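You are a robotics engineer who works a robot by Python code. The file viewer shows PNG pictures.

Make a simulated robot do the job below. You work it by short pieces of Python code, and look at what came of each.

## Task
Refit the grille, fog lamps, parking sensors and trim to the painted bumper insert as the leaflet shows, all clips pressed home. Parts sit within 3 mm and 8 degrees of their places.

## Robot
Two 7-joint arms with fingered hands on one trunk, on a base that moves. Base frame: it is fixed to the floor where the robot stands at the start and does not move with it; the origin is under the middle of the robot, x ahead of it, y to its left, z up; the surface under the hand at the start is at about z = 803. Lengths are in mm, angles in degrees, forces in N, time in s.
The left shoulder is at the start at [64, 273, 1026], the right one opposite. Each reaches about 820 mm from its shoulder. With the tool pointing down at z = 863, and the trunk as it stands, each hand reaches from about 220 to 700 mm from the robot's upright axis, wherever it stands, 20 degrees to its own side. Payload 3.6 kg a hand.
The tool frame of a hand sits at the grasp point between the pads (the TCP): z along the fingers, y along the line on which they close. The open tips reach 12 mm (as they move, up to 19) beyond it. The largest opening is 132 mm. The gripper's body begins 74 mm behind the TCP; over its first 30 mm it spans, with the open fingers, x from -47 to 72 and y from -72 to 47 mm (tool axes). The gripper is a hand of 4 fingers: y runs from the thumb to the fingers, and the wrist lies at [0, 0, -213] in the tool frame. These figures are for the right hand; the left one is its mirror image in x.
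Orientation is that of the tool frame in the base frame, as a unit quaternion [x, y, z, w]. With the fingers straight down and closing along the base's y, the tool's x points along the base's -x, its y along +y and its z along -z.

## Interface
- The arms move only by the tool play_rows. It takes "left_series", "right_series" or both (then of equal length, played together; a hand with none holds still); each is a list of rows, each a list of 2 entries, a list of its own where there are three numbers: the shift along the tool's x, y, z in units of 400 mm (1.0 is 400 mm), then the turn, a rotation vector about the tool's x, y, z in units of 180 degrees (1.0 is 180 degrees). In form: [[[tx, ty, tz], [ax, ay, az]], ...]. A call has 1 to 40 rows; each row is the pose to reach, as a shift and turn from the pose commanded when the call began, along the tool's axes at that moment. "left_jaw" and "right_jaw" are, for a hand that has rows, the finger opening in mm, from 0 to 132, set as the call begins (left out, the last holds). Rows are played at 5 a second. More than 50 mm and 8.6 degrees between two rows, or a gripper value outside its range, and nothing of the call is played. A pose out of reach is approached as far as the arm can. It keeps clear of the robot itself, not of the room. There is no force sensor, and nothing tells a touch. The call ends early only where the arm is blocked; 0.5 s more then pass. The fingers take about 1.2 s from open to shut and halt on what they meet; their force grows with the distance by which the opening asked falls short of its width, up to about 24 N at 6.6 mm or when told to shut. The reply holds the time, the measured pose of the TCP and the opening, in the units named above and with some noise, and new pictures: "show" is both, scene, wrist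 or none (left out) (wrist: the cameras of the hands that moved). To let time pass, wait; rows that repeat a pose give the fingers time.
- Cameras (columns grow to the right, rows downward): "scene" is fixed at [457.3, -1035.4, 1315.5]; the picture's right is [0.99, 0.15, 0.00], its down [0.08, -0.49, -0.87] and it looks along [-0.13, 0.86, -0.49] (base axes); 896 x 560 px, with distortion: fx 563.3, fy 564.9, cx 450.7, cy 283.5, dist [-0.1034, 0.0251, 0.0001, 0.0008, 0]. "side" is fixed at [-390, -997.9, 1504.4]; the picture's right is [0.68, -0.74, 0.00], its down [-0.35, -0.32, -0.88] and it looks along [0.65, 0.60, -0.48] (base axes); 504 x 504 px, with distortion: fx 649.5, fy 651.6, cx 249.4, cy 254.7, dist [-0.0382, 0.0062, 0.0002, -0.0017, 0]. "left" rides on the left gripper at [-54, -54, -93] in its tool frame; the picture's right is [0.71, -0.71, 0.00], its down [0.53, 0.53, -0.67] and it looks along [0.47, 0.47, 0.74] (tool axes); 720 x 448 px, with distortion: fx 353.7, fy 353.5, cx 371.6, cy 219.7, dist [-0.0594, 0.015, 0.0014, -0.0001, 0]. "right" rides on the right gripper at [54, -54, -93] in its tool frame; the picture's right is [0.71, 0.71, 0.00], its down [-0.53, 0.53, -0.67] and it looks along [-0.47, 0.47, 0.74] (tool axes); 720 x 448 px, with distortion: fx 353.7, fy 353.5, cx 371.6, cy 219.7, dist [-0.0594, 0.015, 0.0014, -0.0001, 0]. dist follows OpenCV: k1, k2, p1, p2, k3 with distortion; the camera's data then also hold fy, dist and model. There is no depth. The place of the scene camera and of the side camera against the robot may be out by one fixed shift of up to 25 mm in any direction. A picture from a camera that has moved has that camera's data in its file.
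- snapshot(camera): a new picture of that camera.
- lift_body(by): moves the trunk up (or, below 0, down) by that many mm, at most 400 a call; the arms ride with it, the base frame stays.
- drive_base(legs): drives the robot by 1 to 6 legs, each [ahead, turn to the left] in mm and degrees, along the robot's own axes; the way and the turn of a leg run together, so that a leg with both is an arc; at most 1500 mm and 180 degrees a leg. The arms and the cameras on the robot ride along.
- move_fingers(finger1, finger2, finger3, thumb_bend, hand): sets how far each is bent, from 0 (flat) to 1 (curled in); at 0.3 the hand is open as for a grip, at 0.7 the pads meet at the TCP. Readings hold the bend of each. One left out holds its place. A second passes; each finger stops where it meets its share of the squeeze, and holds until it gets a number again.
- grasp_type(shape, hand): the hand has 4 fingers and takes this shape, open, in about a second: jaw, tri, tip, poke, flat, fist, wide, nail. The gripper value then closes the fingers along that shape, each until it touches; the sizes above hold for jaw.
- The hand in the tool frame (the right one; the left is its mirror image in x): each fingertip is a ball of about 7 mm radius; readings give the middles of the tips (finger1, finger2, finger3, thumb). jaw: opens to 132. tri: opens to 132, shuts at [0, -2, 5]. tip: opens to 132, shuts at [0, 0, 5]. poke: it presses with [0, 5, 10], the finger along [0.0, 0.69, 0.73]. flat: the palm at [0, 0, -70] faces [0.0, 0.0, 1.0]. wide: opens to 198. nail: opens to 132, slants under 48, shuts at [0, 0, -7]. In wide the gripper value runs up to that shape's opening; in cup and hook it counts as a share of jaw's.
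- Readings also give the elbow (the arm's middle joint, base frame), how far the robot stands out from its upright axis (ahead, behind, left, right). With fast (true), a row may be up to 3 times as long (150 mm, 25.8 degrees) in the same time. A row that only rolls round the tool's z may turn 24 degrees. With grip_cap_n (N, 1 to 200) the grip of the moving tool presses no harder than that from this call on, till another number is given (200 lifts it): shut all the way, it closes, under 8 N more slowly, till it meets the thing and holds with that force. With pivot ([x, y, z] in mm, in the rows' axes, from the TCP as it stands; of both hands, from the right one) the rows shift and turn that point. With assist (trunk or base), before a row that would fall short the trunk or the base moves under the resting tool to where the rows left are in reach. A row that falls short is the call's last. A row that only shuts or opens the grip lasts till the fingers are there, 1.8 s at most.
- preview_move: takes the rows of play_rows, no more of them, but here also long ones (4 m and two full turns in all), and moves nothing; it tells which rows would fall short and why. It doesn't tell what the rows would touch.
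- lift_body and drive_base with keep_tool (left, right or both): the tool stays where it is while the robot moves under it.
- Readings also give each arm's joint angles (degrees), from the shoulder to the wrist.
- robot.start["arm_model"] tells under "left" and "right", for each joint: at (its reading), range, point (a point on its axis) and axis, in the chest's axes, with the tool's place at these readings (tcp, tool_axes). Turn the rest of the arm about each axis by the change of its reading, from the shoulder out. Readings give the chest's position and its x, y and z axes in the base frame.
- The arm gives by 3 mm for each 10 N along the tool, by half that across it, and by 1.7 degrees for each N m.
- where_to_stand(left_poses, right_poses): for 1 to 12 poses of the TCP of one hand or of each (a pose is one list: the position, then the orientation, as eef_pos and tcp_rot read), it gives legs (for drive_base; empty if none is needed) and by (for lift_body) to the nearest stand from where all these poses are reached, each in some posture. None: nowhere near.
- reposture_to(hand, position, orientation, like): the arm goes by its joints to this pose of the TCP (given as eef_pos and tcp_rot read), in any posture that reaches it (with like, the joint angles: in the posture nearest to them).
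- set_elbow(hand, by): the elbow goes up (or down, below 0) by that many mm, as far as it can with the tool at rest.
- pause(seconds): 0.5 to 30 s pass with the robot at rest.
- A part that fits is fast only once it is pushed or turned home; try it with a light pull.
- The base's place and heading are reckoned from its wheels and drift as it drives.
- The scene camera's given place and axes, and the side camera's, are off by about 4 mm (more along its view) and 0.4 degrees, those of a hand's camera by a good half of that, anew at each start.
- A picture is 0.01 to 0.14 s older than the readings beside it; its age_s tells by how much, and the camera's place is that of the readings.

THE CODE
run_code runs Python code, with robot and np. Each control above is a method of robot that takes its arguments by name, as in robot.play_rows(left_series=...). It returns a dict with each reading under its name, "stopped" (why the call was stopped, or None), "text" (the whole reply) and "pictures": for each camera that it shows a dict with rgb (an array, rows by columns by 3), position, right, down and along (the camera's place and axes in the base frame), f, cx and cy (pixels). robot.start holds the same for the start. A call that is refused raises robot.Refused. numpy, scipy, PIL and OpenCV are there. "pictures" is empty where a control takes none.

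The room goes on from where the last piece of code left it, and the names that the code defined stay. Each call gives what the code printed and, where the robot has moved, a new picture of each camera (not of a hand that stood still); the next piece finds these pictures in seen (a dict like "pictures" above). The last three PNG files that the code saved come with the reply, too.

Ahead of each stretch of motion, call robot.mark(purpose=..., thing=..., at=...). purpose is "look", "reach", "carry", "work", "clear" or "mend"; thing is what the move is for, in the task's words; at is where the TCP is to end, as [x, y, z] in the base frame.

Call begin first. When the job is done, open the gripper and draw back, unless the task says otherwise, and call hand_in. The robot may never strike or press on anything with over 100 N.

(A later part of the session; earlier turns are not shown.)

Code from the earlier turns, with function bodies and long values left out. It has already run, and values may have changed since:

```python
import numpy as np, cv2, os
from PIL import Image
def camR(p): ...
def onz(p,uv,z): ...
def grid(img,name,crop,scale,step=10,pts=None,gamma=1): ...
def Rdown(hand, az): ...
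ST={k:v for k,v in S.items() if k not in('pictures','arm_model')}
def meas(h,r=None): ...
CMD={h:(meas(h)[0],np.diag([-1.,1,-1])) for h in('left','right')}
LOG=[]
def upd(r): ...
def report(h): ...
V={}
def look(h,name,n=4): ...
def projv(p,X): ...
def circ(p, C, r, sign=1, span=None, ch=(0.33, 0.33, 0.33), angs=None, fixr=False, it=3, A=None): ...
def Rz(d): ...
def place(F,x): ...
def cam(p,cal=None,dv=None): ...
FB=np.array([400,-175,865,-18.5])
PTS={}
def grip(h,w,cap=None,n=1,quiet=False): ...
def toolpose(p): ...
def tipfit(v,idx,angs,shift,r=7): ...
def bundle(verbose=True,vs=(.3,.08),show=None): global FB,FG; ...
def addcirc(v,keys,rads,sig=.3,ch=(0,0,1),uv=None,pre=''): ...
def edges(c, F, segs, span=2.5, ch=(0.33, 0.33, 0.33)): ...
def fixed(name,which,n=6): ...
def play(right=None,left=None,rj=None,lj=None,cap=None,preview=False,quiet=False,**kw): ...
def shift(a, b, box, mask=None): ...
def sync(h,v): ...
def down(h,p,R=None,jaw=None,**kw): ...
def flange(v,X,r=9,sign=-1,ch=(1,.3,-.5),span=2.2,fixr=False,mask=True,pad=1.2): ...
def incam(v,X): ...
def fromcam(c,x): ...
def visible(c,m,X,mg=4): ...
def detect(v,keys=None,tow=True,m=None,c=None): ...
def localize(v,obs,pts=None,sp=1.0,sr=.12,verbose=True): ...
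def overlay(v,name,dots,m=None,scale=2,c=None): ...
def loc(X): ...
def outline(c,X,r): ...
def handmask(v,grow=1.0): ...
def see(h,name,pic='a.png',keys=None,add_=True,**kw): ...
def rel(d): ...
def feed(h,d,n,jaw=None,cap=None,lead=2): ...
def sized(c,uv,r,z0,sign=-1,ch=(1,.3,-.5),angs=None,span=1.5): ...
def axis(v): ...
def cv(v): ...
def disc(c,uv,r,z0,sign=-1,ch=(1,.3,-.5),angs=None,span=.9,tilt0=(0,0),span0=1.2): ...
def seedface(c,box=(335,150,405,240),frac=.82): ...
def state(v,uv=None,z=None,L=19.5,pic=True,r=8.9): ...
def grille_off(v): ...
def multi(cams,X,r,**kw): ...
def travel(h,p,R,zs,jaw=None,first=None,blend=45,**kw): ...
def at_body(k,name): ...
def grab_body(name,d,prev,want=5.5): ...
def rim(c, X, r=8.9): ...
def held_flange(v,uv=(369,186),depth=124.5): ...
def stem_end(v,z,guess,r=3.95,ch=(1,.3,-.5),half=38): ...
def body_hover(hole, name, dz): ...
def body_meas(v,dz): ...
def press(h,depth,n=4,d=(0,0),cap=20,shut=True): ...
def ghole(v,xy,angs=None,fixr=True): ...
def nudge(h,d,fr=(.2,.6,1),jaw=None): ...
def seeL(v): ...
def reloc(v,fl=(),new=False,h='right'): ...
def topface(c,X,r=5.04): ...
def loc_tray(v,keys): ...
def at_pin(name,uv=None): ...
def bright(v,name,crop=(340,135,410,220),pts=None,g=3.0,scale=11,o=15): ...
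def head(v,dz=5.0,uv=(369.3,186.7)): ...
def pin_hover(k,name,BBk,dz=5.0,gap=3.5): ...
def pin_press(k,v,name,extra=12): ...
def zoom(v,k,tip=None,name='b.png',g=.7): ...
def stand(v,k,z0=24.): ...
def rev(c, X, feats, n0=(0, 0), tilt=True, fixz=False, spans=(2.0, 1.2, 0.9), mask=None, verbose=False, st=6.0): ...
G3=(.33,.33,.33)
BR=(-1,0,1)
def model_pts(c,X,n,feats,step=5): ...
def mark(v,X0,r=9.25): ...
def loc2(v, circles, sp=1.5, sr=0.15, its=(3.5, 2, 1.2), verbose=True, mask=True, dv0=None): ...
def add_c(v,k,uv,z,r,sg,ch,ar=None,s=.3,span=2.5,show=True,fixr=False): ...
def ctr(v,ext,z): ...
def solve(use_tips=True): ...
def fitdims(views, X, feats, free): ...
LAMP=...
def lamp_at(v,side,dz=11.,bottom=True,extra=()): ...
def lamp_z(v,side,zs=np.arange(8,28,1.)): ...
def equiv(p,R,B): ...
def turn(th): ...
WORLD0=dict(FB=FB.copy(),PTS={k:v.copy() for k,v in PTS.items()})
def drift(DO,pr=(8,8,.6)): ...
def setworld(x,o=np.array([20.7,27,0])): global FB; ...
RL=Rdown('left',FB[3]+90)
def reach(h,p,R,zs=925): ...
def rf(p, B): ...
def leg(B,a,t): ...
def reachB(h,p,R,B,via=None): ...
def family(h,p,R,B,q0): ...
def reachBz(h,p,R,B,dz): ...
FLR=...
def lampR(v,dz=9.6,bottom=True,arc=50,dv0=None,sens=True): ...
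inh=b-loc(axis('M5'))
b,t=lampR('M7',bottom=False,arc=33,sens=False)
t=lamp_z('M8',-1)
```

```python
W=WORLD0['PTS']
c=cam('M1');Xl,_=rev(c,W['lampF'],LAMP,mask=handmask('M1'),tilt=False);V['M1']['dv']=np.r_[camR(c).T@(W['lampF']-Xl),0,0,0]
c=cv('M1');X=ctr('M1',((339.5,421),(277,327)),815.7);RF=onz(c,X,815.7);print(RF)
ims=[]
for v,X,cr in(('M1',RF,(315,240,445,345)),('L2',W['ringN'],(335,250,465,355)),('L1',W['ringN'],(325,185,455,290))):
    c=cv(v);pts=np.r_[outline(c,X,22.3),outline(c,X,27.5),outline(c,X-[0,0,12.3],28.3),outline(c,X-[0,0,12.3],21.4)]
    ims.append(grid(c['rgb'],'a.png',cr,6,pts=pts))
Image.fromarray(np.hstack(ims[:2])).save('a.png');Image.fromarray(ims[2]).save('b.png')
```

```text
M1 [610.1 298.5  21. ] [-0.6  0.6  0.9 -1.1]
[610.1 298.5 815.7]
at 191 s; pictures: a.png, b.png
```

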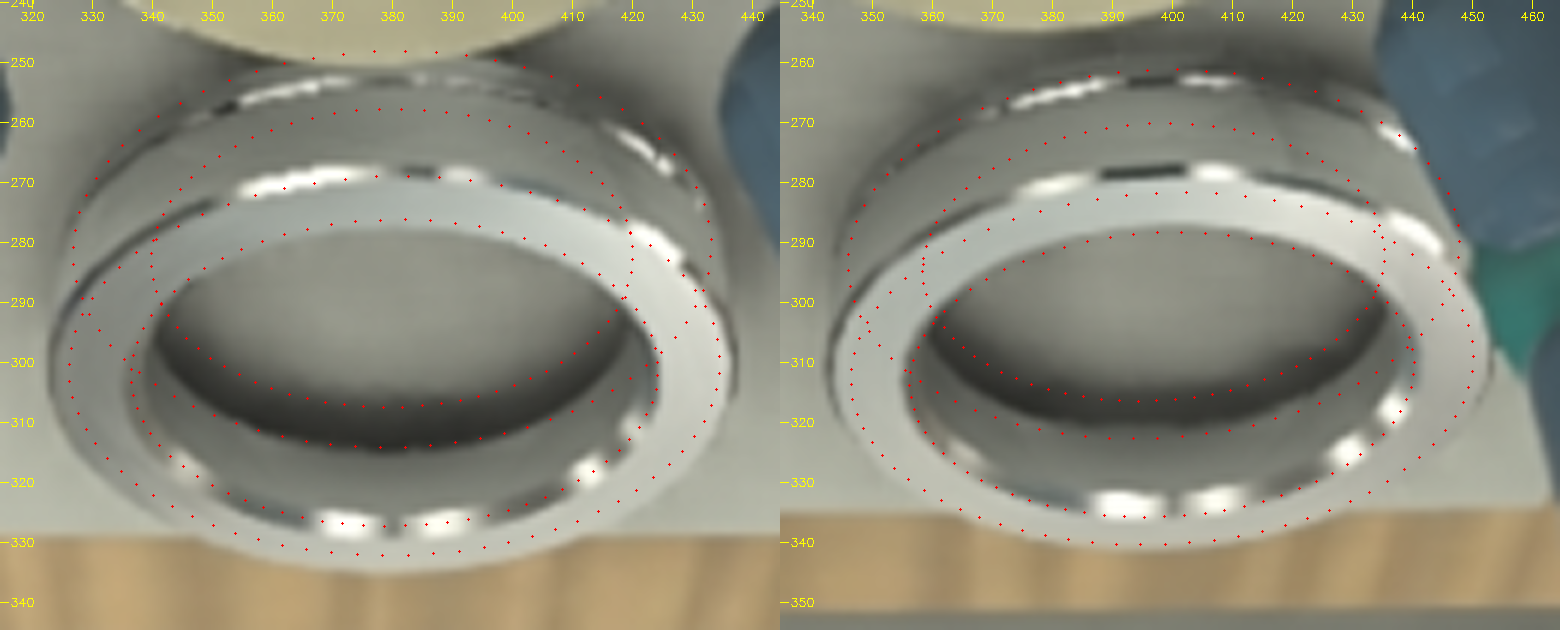

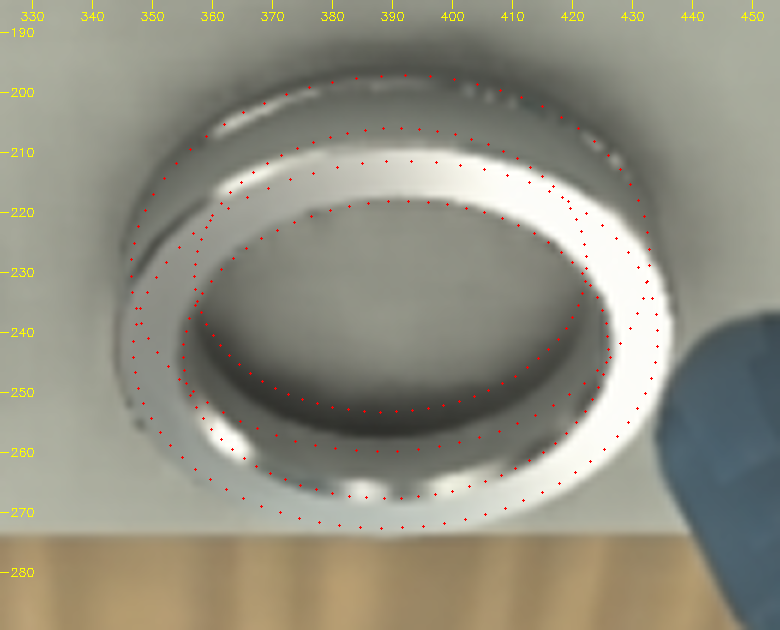

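```python
WORLD0['PTS']['ringF']=np.array([610.5,299.3,815.3]);WORLD0['PTS']['ringN']=np.array([530.4,327.3,815.3]);setworld(np.array([.17,-.18,-.16]));XW=np.array([.17,-.18,-.16])
print('as is',reach('left',PTS['ringN']+[0,0,3],RL))
robot.mark(purpose='clear',thing='fog lamp 2',at=(CMD['left'][0]+[0,0,150]).tolist())
c0=CMD['left'];play(left=[(c0[0]+[0,0,dz],c0[1]) for dz in(12,20)])
m0={h:meas(h)[0] for h in CMD}
r=robot.lift_body(by=135);upd(r);LOG.append(r);print(r['stopped'],r['chest position'],r['chest axes'],r['robot x, y, heading'],r['t'])
for h in CMD:
    d=meas(h)[0]-m0[h];print(h,d);CMD[h]=(CMD[h][0]+d,CMD[h][1]);report(h)
for k,p in(('ringN',PTS['ringN']+[0,0,2]),('ringN+',PTS['ringN']+[-4,7,0]),('ringF',PTS['ringF']),('fogR',place(FB,(5.9,-240,5))),('sensR',place(FB,(74,-210,3))),('s2',PTS['s2']),('s1',PTS['s1']),('or1',PTS['or1'])): print(k,reach('left',p,RL,915))
```

```text
as is True
left: t=192.2 pos [ 330.4 -383.9  889.8] err [-0.3  0.2 -1.2] rot err [0.22, 0.13, -0.01] w 0.0 q [113.0, 9.0, -78.0, 48.0, -76.0, 93.0, -47.0]
None [27.3, 26.7, 1131.5] [[0.6998, -0.7135, -0.0354], [0.7139, 0.7002, 0.0001], [0.0248, -0.0253, 0.9994]] [23.5, 32.4, -45.7] 194.3
left [  0.2  -1.1 134.3]
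left: t=194.3 pos [ 330.6 -385.  1024.1] err [-0.3  0.2 -1.2] rot err [0.22, 0.13, -0.01] w 0.0 q [109.0, 4.0, -78.0, 37.0, -76.0, 94.0, -53.0]
right [ -1.2   0.7 134. ]
right: t=194.3 pos [  13.4 -518.4 1126.1] err [0.1 0.3 0.6] rot err [0.05, -0.22, 0.12] w 50.9 q [76.0, 86.0, -40.0, 106.0, -71.0, 113.0, 63.0]
ringN True
ringN+ True
ringF True
fogR True
sensR True
s2 True
s1 True
or1 True
at 194 s; pictures: scene, right, left, side
```

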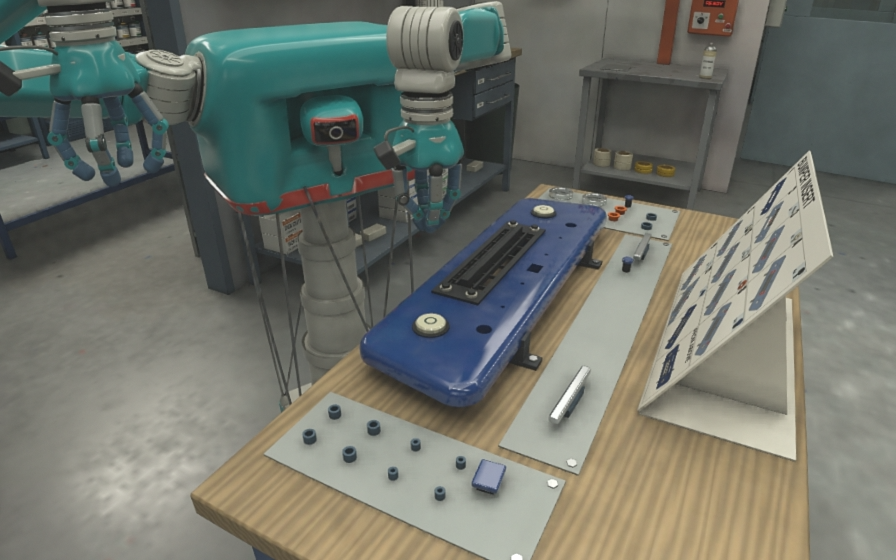

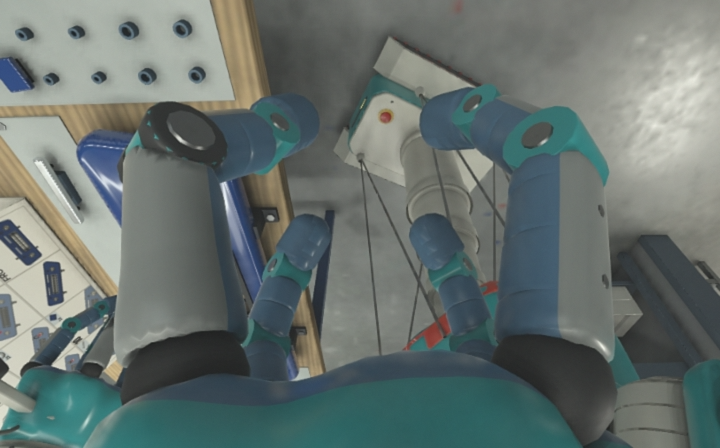

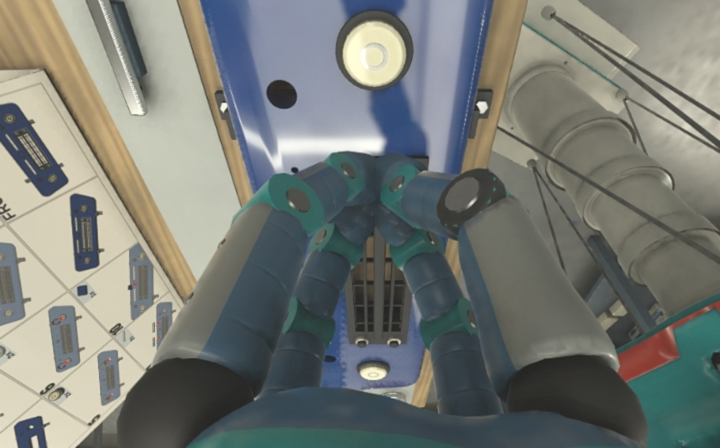

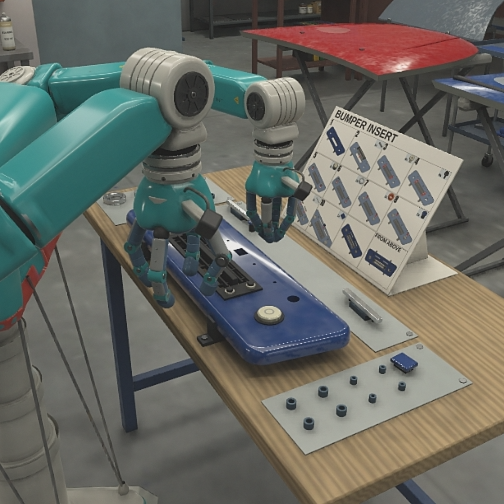

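```python
look('left','N0',n=10);look('right','Rr',n=10)
DO=[];ims=[]
o=add_c('N0','s',(282,94),FB[2],11.2,1,(0,0,1));DO.append((o[0],place(WORLD0['FB'],(74,-205.3,0)),o[2]))
o=add_c('N0','l',(374,57),FB[2]+11.4,9.03,-1,BR);DO.append((o[0],place(WORLD0['FB'],(5.9,-235.2,11.4)),o[2]))
c=cam('N0');X,r_=circ(c,place(FB,(5.9,235.2,11.4)),20,sign=-1,ch=(1,0,0),span=5,it=4);print(loc(X),r_);DO.append(('N0',place(WORLD0['FB'],(5.9,235.2,10)),projv(c,X)[0]))
XW2=drift(DO[:2]+[]);XW3=drift(DO)
p=np.r_[PTS['ringN'][:2],818.3]
robot.mark(purpose='reach',thing='chrome ring 1',at=p.tolist())
travel('left',p-[-.8,-.3,-1.2],RL,895,jaw=78,blend=45,v=47)
look('left','N1',n=10);print(ST['left_fingertips'],toolpose('N1')[0])
c=cam('N1');X=PTS['ringN'];grid(c['rgb'],'a.png',(220,50,530,300),4,pts=np.r_[outline(c,X,22.7),outline(c,X,28.5),outline(c,X-[0,0,11.3],29.2)])
```

```text
N0 s [281.3  94.4] [ 407.1 -377.4  858.7] 11.21 0.03 90
N0 l [373.8  56.6] [ 332.5 -383.6  870.1] 9.04 0.04 90
[  6.7 232.1  11.4] 21.547071772584896
drift [0.04, -1.2, -0.1] [1.74, 1.49, 0.22] res [ 0.2 -0.1 -0.2  0.1] [0.0, -0.26, 0.3, 0.02, 0.02, 0.02]
drift [0.56, -0.65, -0.16] [1.15, 0.9, 0.11] res [ 0.2 -0.2 -0.2  0.1  0.   0.1] [0.0, -0.2, 0.23, -0.0, 0.03, 0.02]
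left: t=200.1 pos [529.5 327.1 819.5] err [-2.7  1.1  0. ] rot err [0.06, 0.1, -0.01] w 78.0 q [14.0, 126.0, -75.0, 126.0, -82.0, 23.0, -104.0]
[[-45.6, -0.2, 5.7], [0.1, 45.1, 4.7], [46.5, 0.0, 5.5], [-0.2, -46.4, 5.5]] [531.5 327.4 819. ]
at 200 s; pictures: scene, left, side, a.png
```

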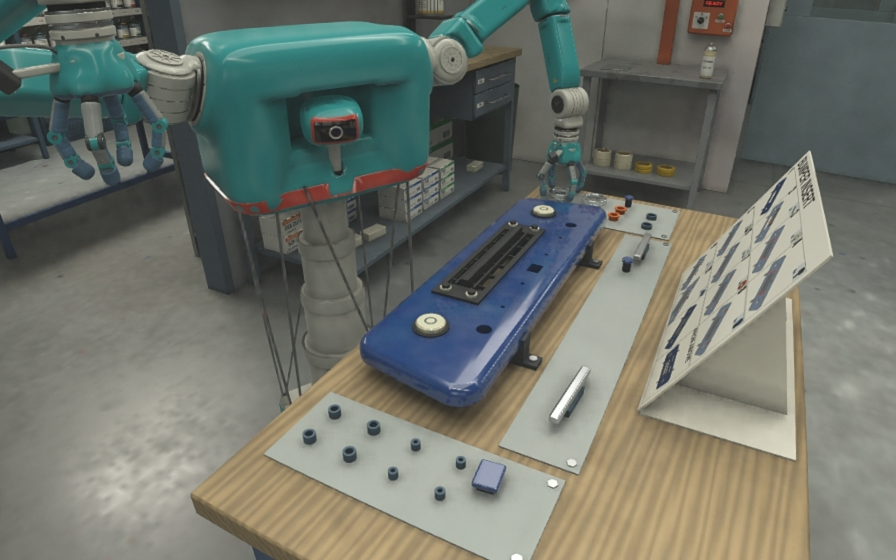

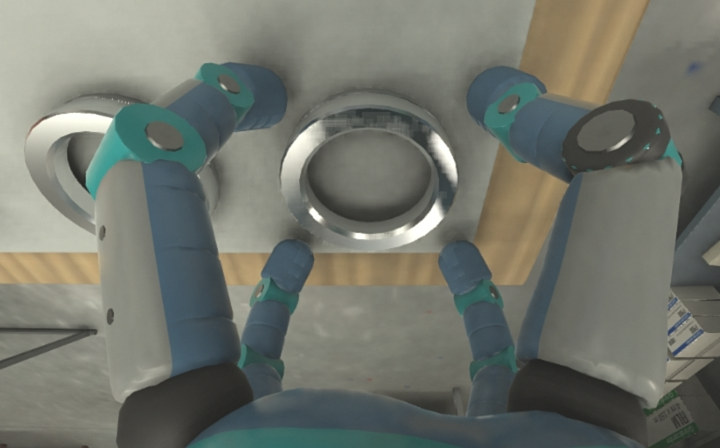

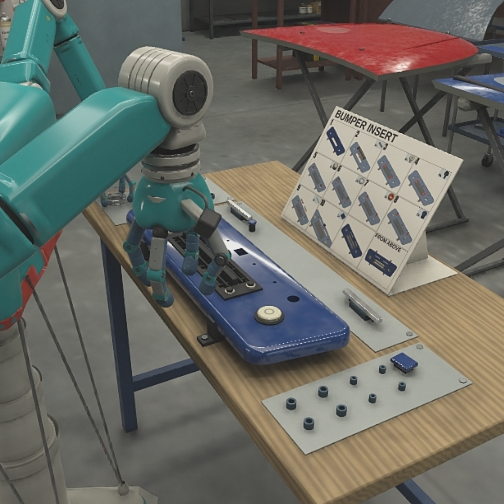

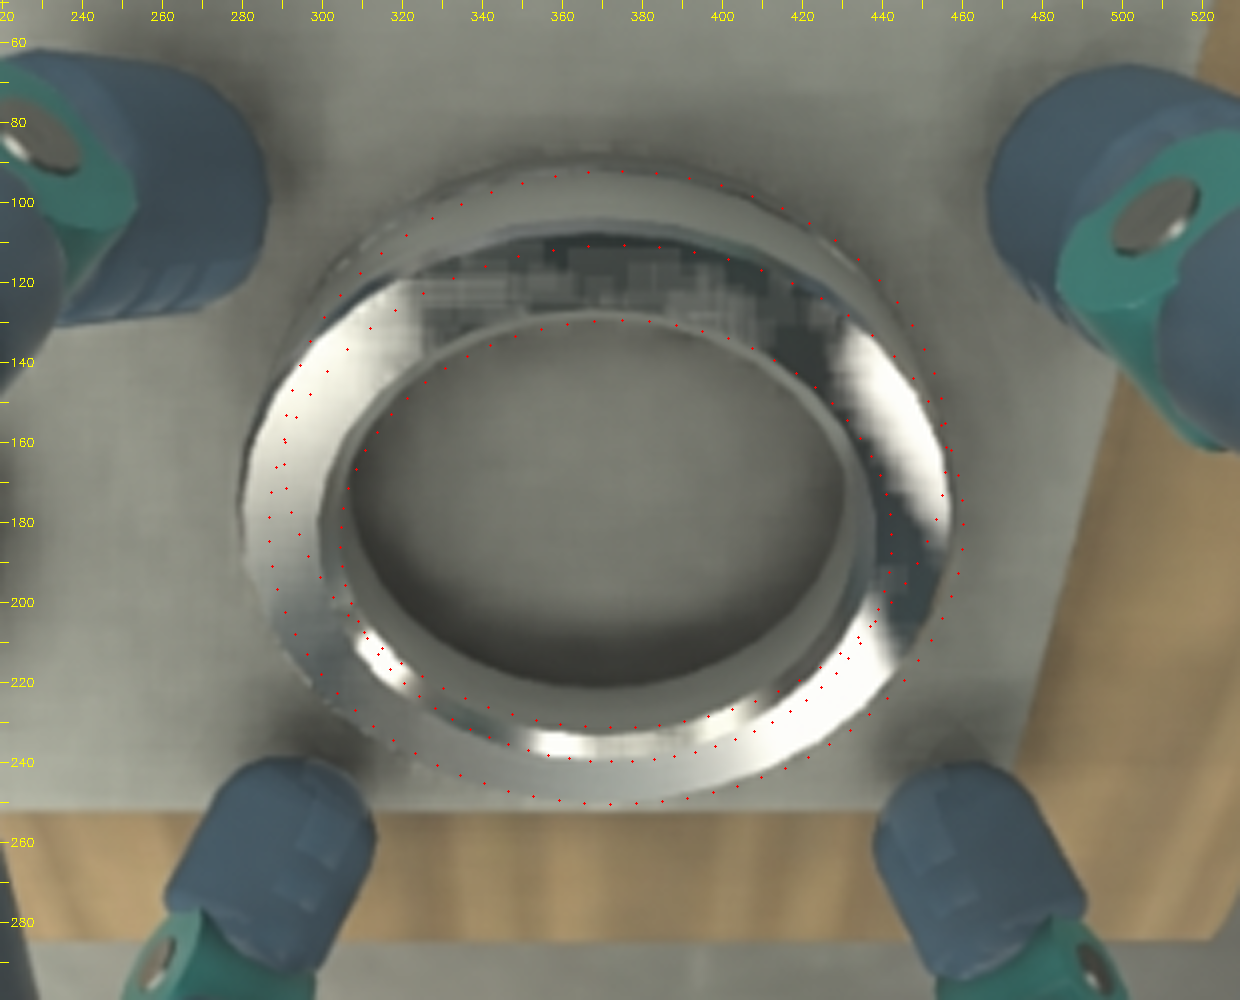

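```python
feed('left',rel((1.4,-.3,-1.4)),1,lead=1)
grip('left',0,cap=4)
look('left','N2',n=10);print(ST['left_fingertips'],toolpose('N2')[0])
c=cam('N2');X=np.r_[toolpose('N2')[0][:2],815.3];grid(c['rgb'],'a.png',(240,60,510,280),5,pts=np.r_[outline(c,X,22.7),outline(c,X,28.5),outline(c,X-[0,0,11.3],29.2)],gamma=.8)
```

```text
left: t=200.6 pos [530.8 325.6 817.3] err [-2.6  0.3 -0.8] rot err [0.06, 0.1, -0.01] w 78.0 q [14.0, 126.0, -74.0, 126.0, -82.0, 24.0, -103.0]
left: t=202.1 pos [530.7 325.7 817.4] err [-2.7  0.4 -0.7] rot err [0.06, 0.1, -0.01] w 56.1 q [14.0, 126.0, -74.0, 126.0, -82.0, 24.0, -103.0]
[[-35.2, 0.2, 4.5], [-0.6, 35.2, 5.0], [34.2, 0.0, 4.6], [-0.9, -34.5, 4.9]] [532.1 326.4 819.1]
at 202 s; pictures: scene, left, side, a.png
```

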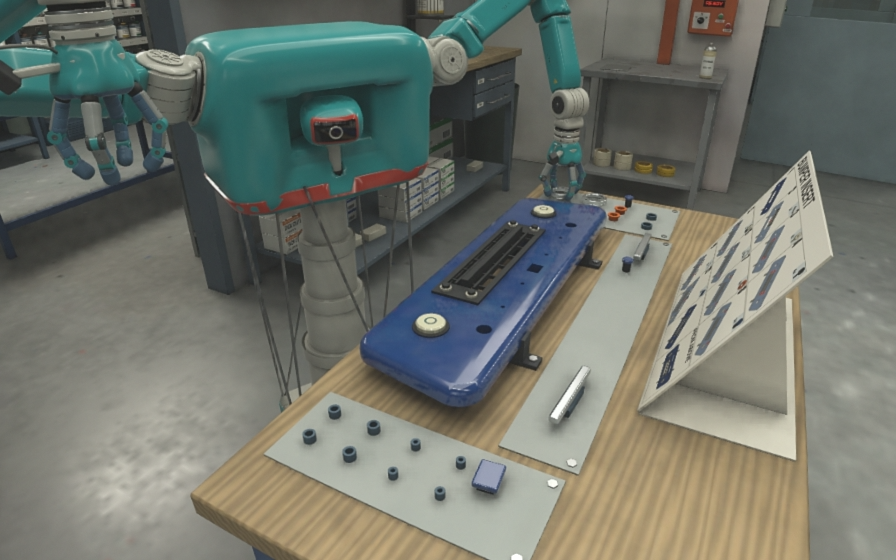

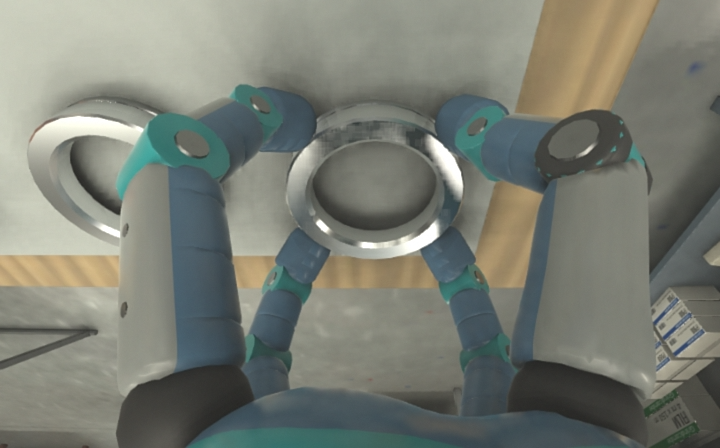

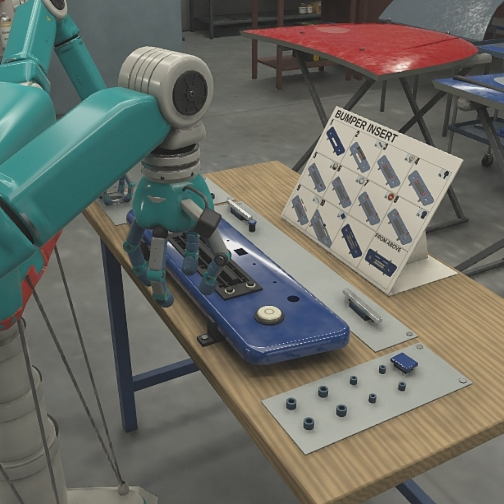

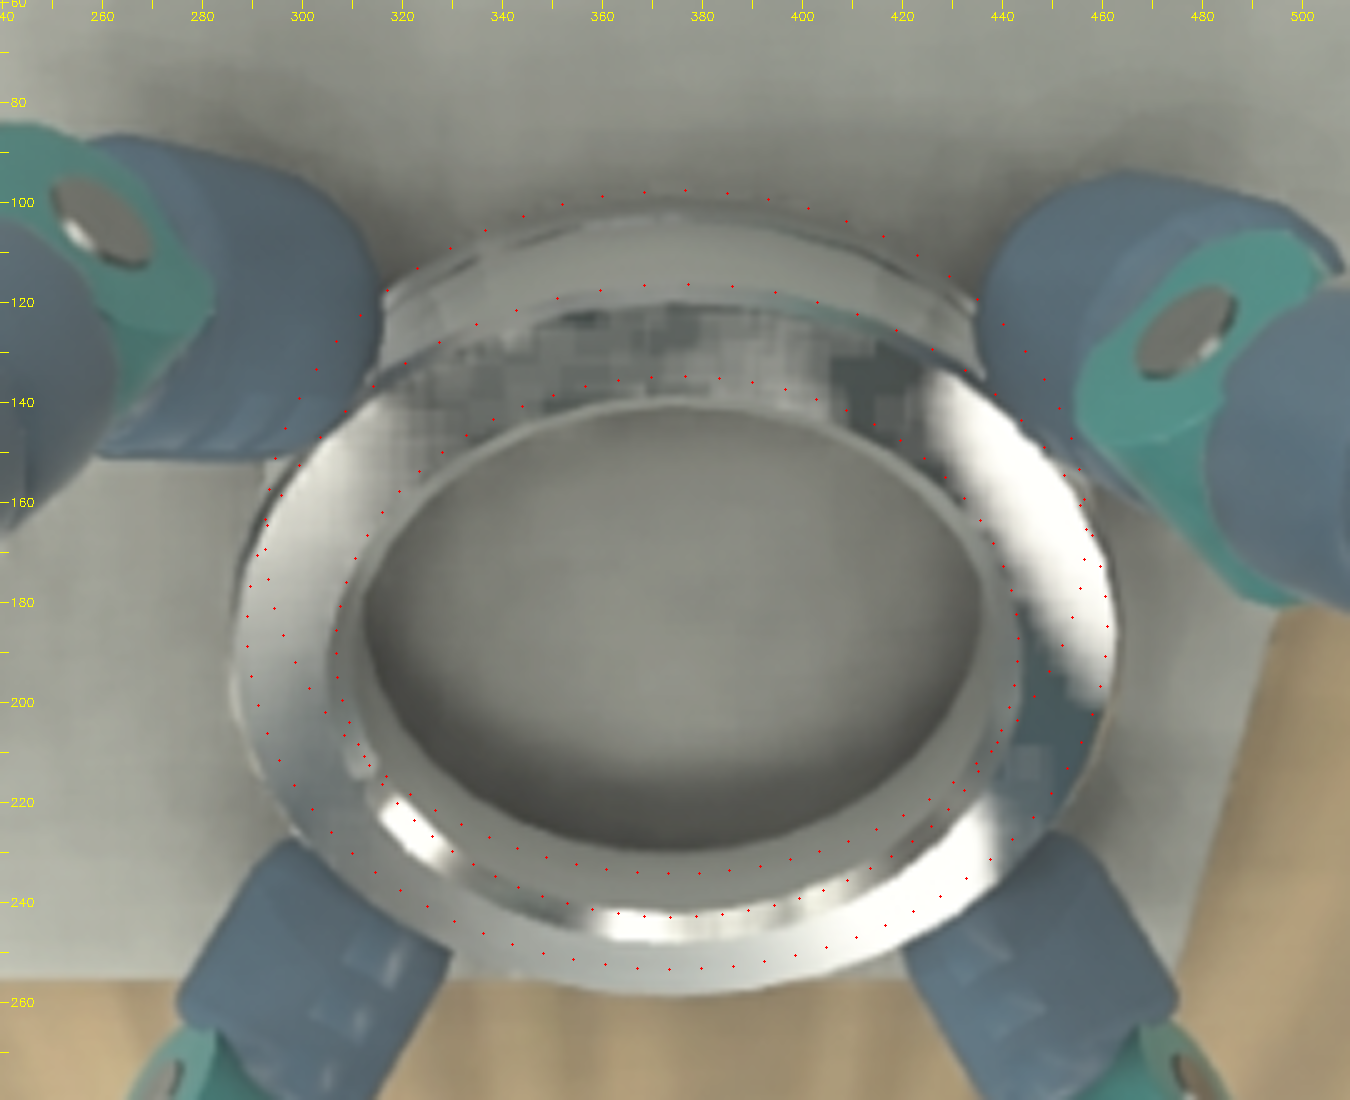

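```python
c=cam('N1');X0=PTS['ringN']+rel((1.6,-.5,0))
RG=[(22.7,0,60,300,0,G3),(29.2,-.6,75,285,0,G3),(21.6,-1.,-55,55,0,G3),(21.6,-8.5,110,250,1,G3)]
X,n=rev(c,X0,RG[:2],tilt=False,verbose=True,spans=(1,.7,.5));print(X);V['N1']['dv']=np.zeros(6)
RG=fitdims(['N1'],X,RG,[0,0,1,1])
ims=[grid(c['rgb'],'a.png',(270,80,480,270),4,pts=model_pts(c,X,np.array([0,0,1.]),RG),gamma=.8)]
c=cam('N2');X2,n=rev(c,toolpose('N2')[0]+[.4,1.2,-2.5],RG,verbose=True,spans=(1.2,.8,.5),mask=handmask('N2',.8));print(X2-toolpose('N2')[0],np.degrees(n[:2]))
ims.append(grid(c['rgb'],'a.png',(270,80,480,270),4,pts=rev.U,gamma=.8));Image.fromarray(np.hstack(ims)).save('a.png')
```

```text
[(0.04, 0.07), (-0.03, 0.09)]
[532.7 324.4 815.7]
22.73 -0.0 0.072
29.18 -0.6 0.156
22.85 -0.17 0.057
21.34 -8.18 0.043
[(0.02, 0.07), (0.02, 0.14), (-0.01, 0.05), (-0.01, 0.03)]
[ 0.3  0.1 -1.4] [-0.4  0.2]
at 202 s; pictures: a.png
```

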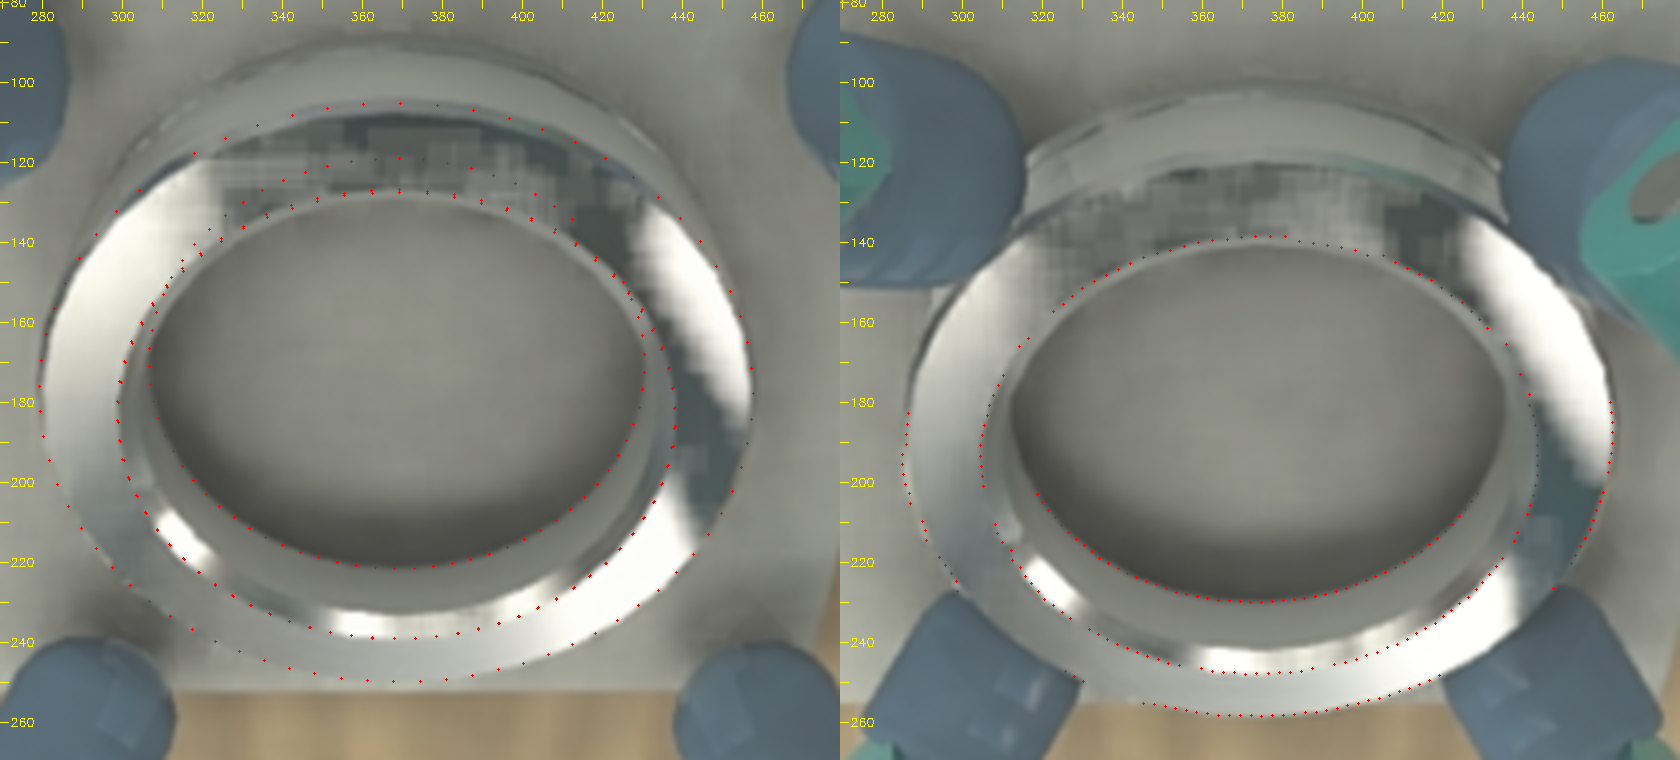

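```python
RG=[(22.73,0,0,360,0,G3),(29.18,-.6,75,285,0,G3),(21.34,-8.18,110,250,1,G3)]
print(PTS['ringN'])
XW=np.array([.56,-.9,-.18]);setworld(XW);RL=Rdown('left',FB[3]+90)
p=place(FB,(5.9-.25,235.2-.2,26))
robot.mark(purpose='carry',thing='chrome ring 1',at=p.tolist())
travel('left',p-[-1.3,0,-.8],RL,905,first=(4,14,30),blend=25,v=38)
look('left','N3',n=10);print(ST['left_fingertips'])
def ringL(v,dz=-1.4,lens=True):
    cs=[((74,205.3,0),11.32,1,(0,0,1),None)]
    c=loc2(v,cs,sp=1.,sr=.1,its=(3.5,1.5,1.));U=loc2.U
    return c,U
c,U=ringL('N3')
X,n=rev(c,axis('N3')+[.3,.1,-1.4],RG[:2],verbose=True,spans=(1,.7,.5),mask=handmask('N3',.8));print('ring',loc(X),np.degrees(Rz(FB[3]).T@n)[:2],'axis',loc(axis('N3')));U=np.r_[U,rev.U]
Xl,nl=rev(c,place(FB,(5.9,235.2,11.4)),LAMP[:2],tilt=False,verbose=True);print('lamp',loc(Xl),'on z',loc(onz(c,projv(c,Xl)[0],FB[2]+11.4)));U=np.r_[U,rev.U]
grid(c['rgb'],'b.png',(130,30,480,280),3.5,gamma=.7,pts=U)
```

```text
[531.4 325.7 815.3]
left: t=205.6 pos [484.7  61.3 884.9] err [-2.   0.6 -0.6] rot err [0.06, 0.1, 0.17] w 56.0 q [28.0, 82.0, -30.0, 136.0, -98.0, 91.0, -51.0]
[[-35.2, 0.2, 4.5], [-0.6, 35.2, 5.0], [34.2, 0.0, 4.6], [-0.9, -34.5, 4.9]]
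N3 dv [0.57, 0.04, -0.3] [0.0, 0.0, 0.0] [(11.32, 53, 0.0, 0.03)]
[(0.01, 0.06), (-0.02, 0.08)]
ring [  6.5 236.3  25. ] [-0.  -0.5] axis [  6.1 236.2  26.6]
[(-0.03, 0.03), (0.05, 0.03)]
lamp [  6.  235.5  11.1] on z [  6.  235.3  11.4]
at 206 s; pictures: scene, left, side, b.png
```

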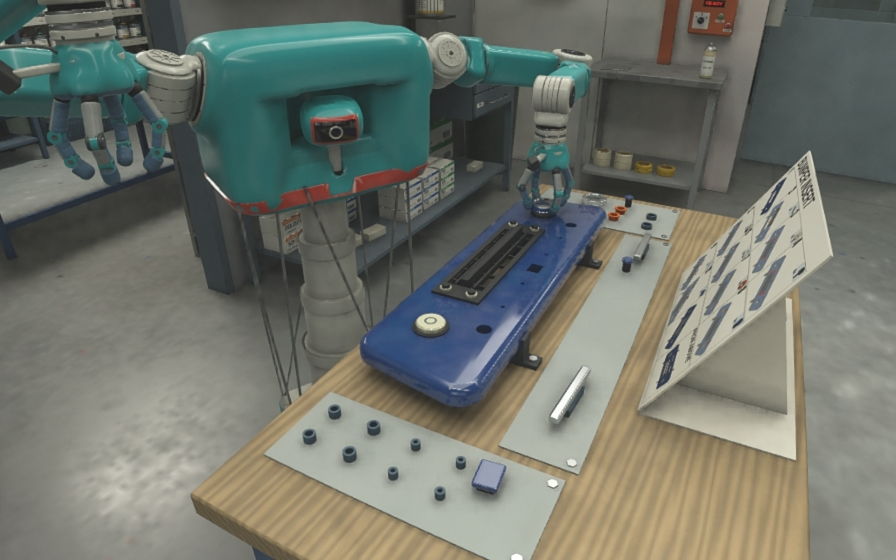

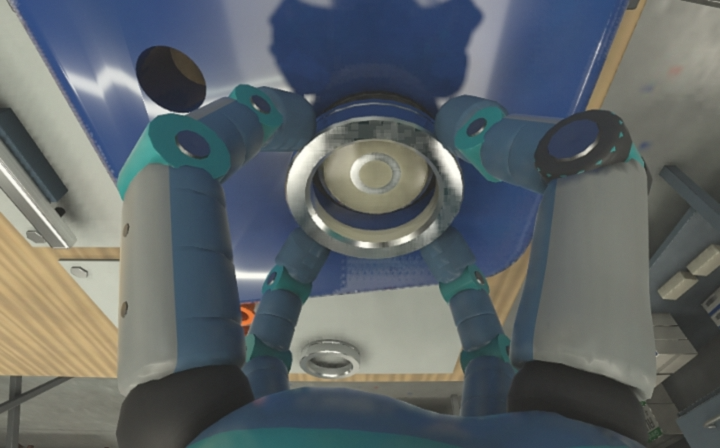

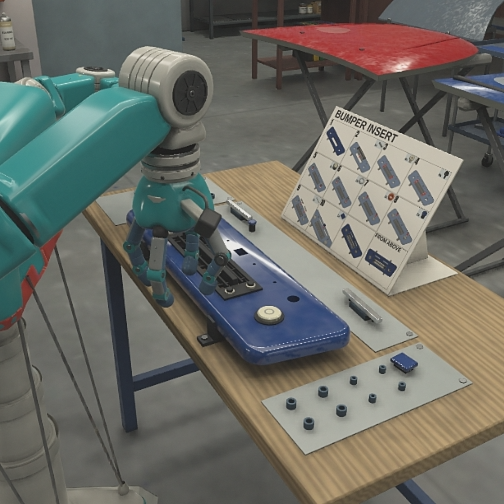

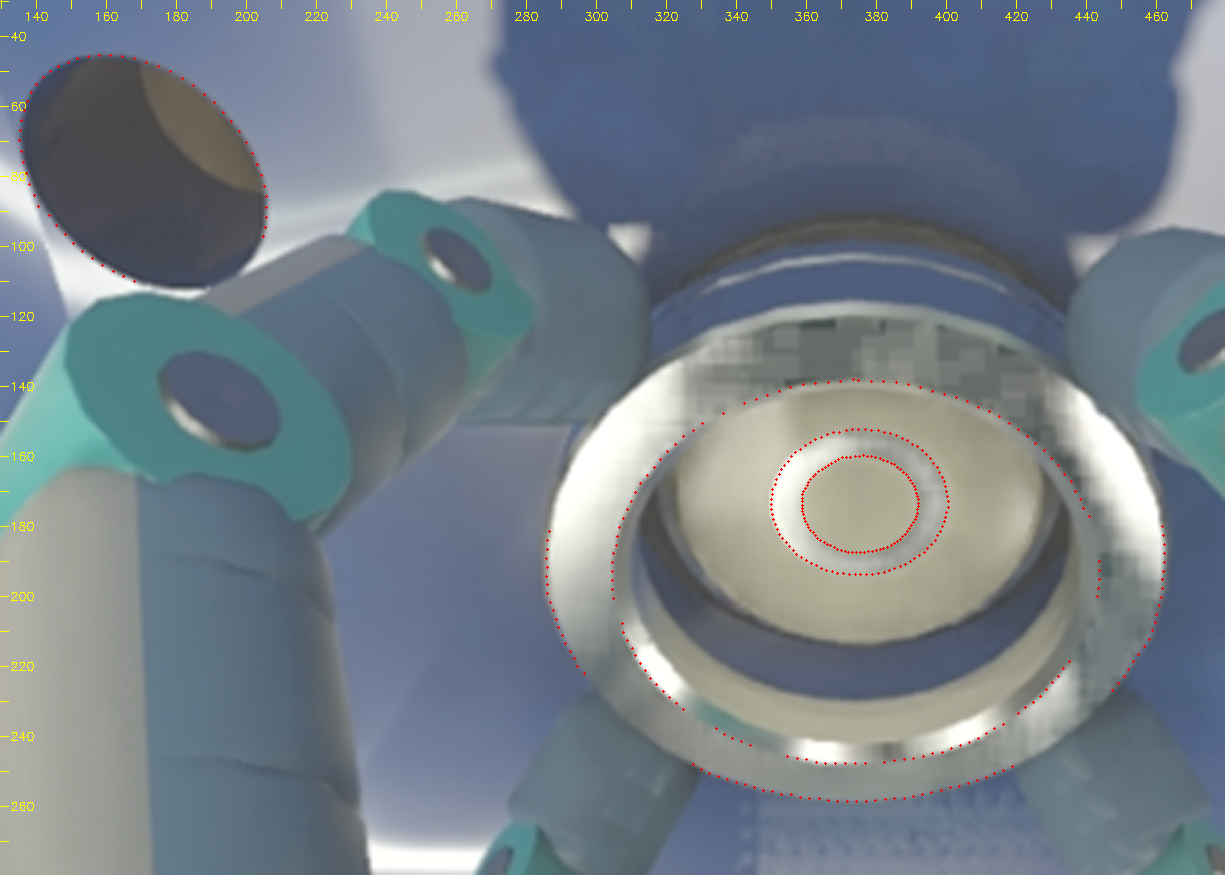

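```python
feed('left',rel((-.5,-.85,-10.5)),5,lead=1)
look('left','N4',n=8);print(ST['left_fingertips'])
def ring_on(v,side,dz=-1.4,X0=None):
    cs=[((5.9,235.2*side,11.3),9.03,-1,BR,None),((5.9,235.2*side,11.3),5.91,1,BR,None)]
    if side>0: cs=cs+[((74,205.3,0),11.32,1,(0,0,1),None)]
    c=loc2(v,cs,sp=.8,sr=.12,its=(2.2,1.2,1.));U=loc2.U
    X,n=rev(c,axis(v)+[.3,.1,dz] if X0 is None else place(FB,X0),RG[:2],verbose=True,spans=(1.2,.7,.5),mask=handmask(v,.8));U=np.r_[U,rev.U]
    print('ring',loc(X),'off',loc(X)[:2]-[5.9,235.2*side],'lean',np.degrees(Rz(FB[3]).T@n)[:2],'axis',loc(axis(v)))
    grid(c['rgb'],'b.png',(130,30,480,280),3.5,gamma=.7,pts=U);return loc(X)
t=ring_on('N4',1)
```

```text
left: t=207.1 pos [483.5  60.3 875.3] err [-2.4  0.3  0.3] rot err [-0.04, 0.16, 0.17] w 56.0 q [27.0, 81.0, -31.0, 136.0, -100.0, 90.0, -51.0]
[[-35.2, 0.2, 4.5], [-0.6, 35.2, 5.0], [34.2, 0.0, 4.6], [-0.9, -34.5, 4.9]]
N4 dv [0.42, 0.4, -1.1] [-0.03, 0.03, -0.28] [(9.03, 60, -0.09, 0.02), (5.91, 60, 0.06, 0.03), (11.32, 48, -0.0, 0.03)]
[(0.02, 0.05), (-0.04, 0.08)]
ring [  5.9 235.2  14.4] off [-0.  0.] lean [ 0.1 -0.2] axis [  5.6 235.3  15.9]
at 207 s; pictures: scene, left, side, b.png
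```

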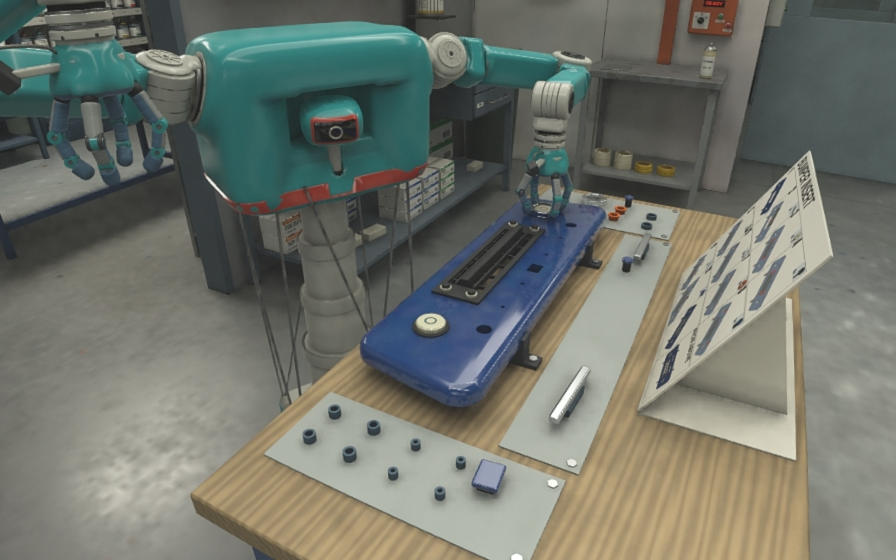

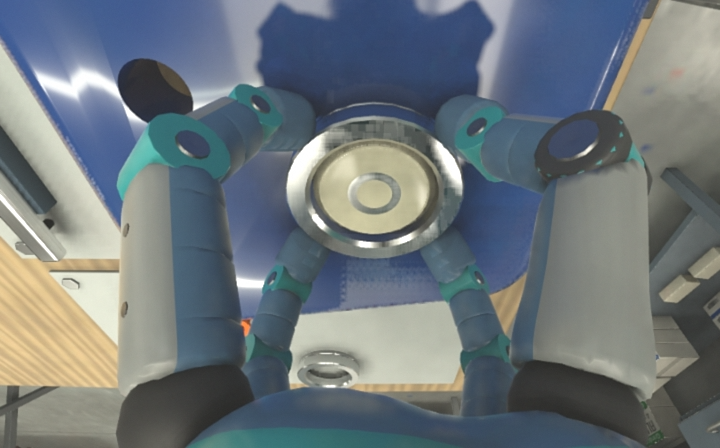

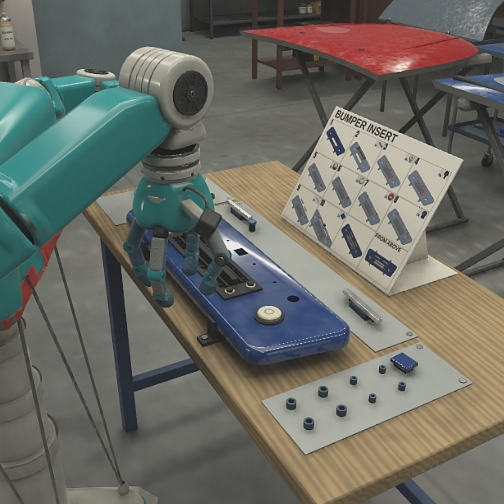

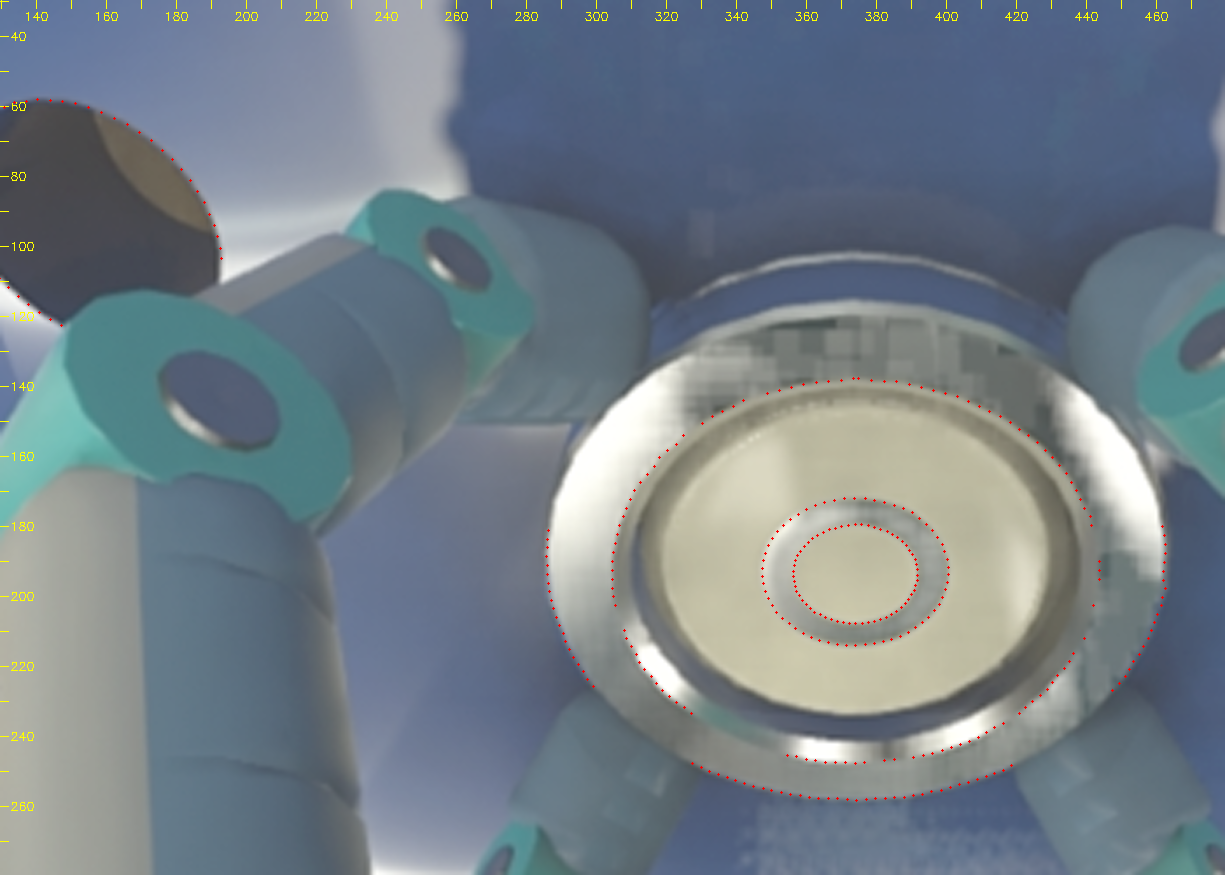

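```python
grip('left',66)
look('left','N5',n=8);t=ring_on('N5',1,X0=(5.9,235.2,13))
```

```text
left: t=208.2 pos [483.8  60.6 875.4] err [-2.1  0.6  0.4] rot err [0.06, 0.1, 0.17] w 65.4 q [27.0, 81.0, -31.0, 136.0, -100.0, 90.0, -51.0]
N5 dv [0.44, 0.38, -1.2] [-0.02, 0.04, -0.26] [(9.03, 60, -0.1, 0.02), (5.91, 60, 0.06, 0.04), (11.32, 41, 0.01, 0.02)]
[(0.02, 0.05), (-0.02, 0.06)]
ring [  5.9 235.2  13.8] off [0. 0.] lean [-0.  -0.7] axis [  5.7 235.7  15.9]
at 208 s; pictures: scene, left, side, b.png
```

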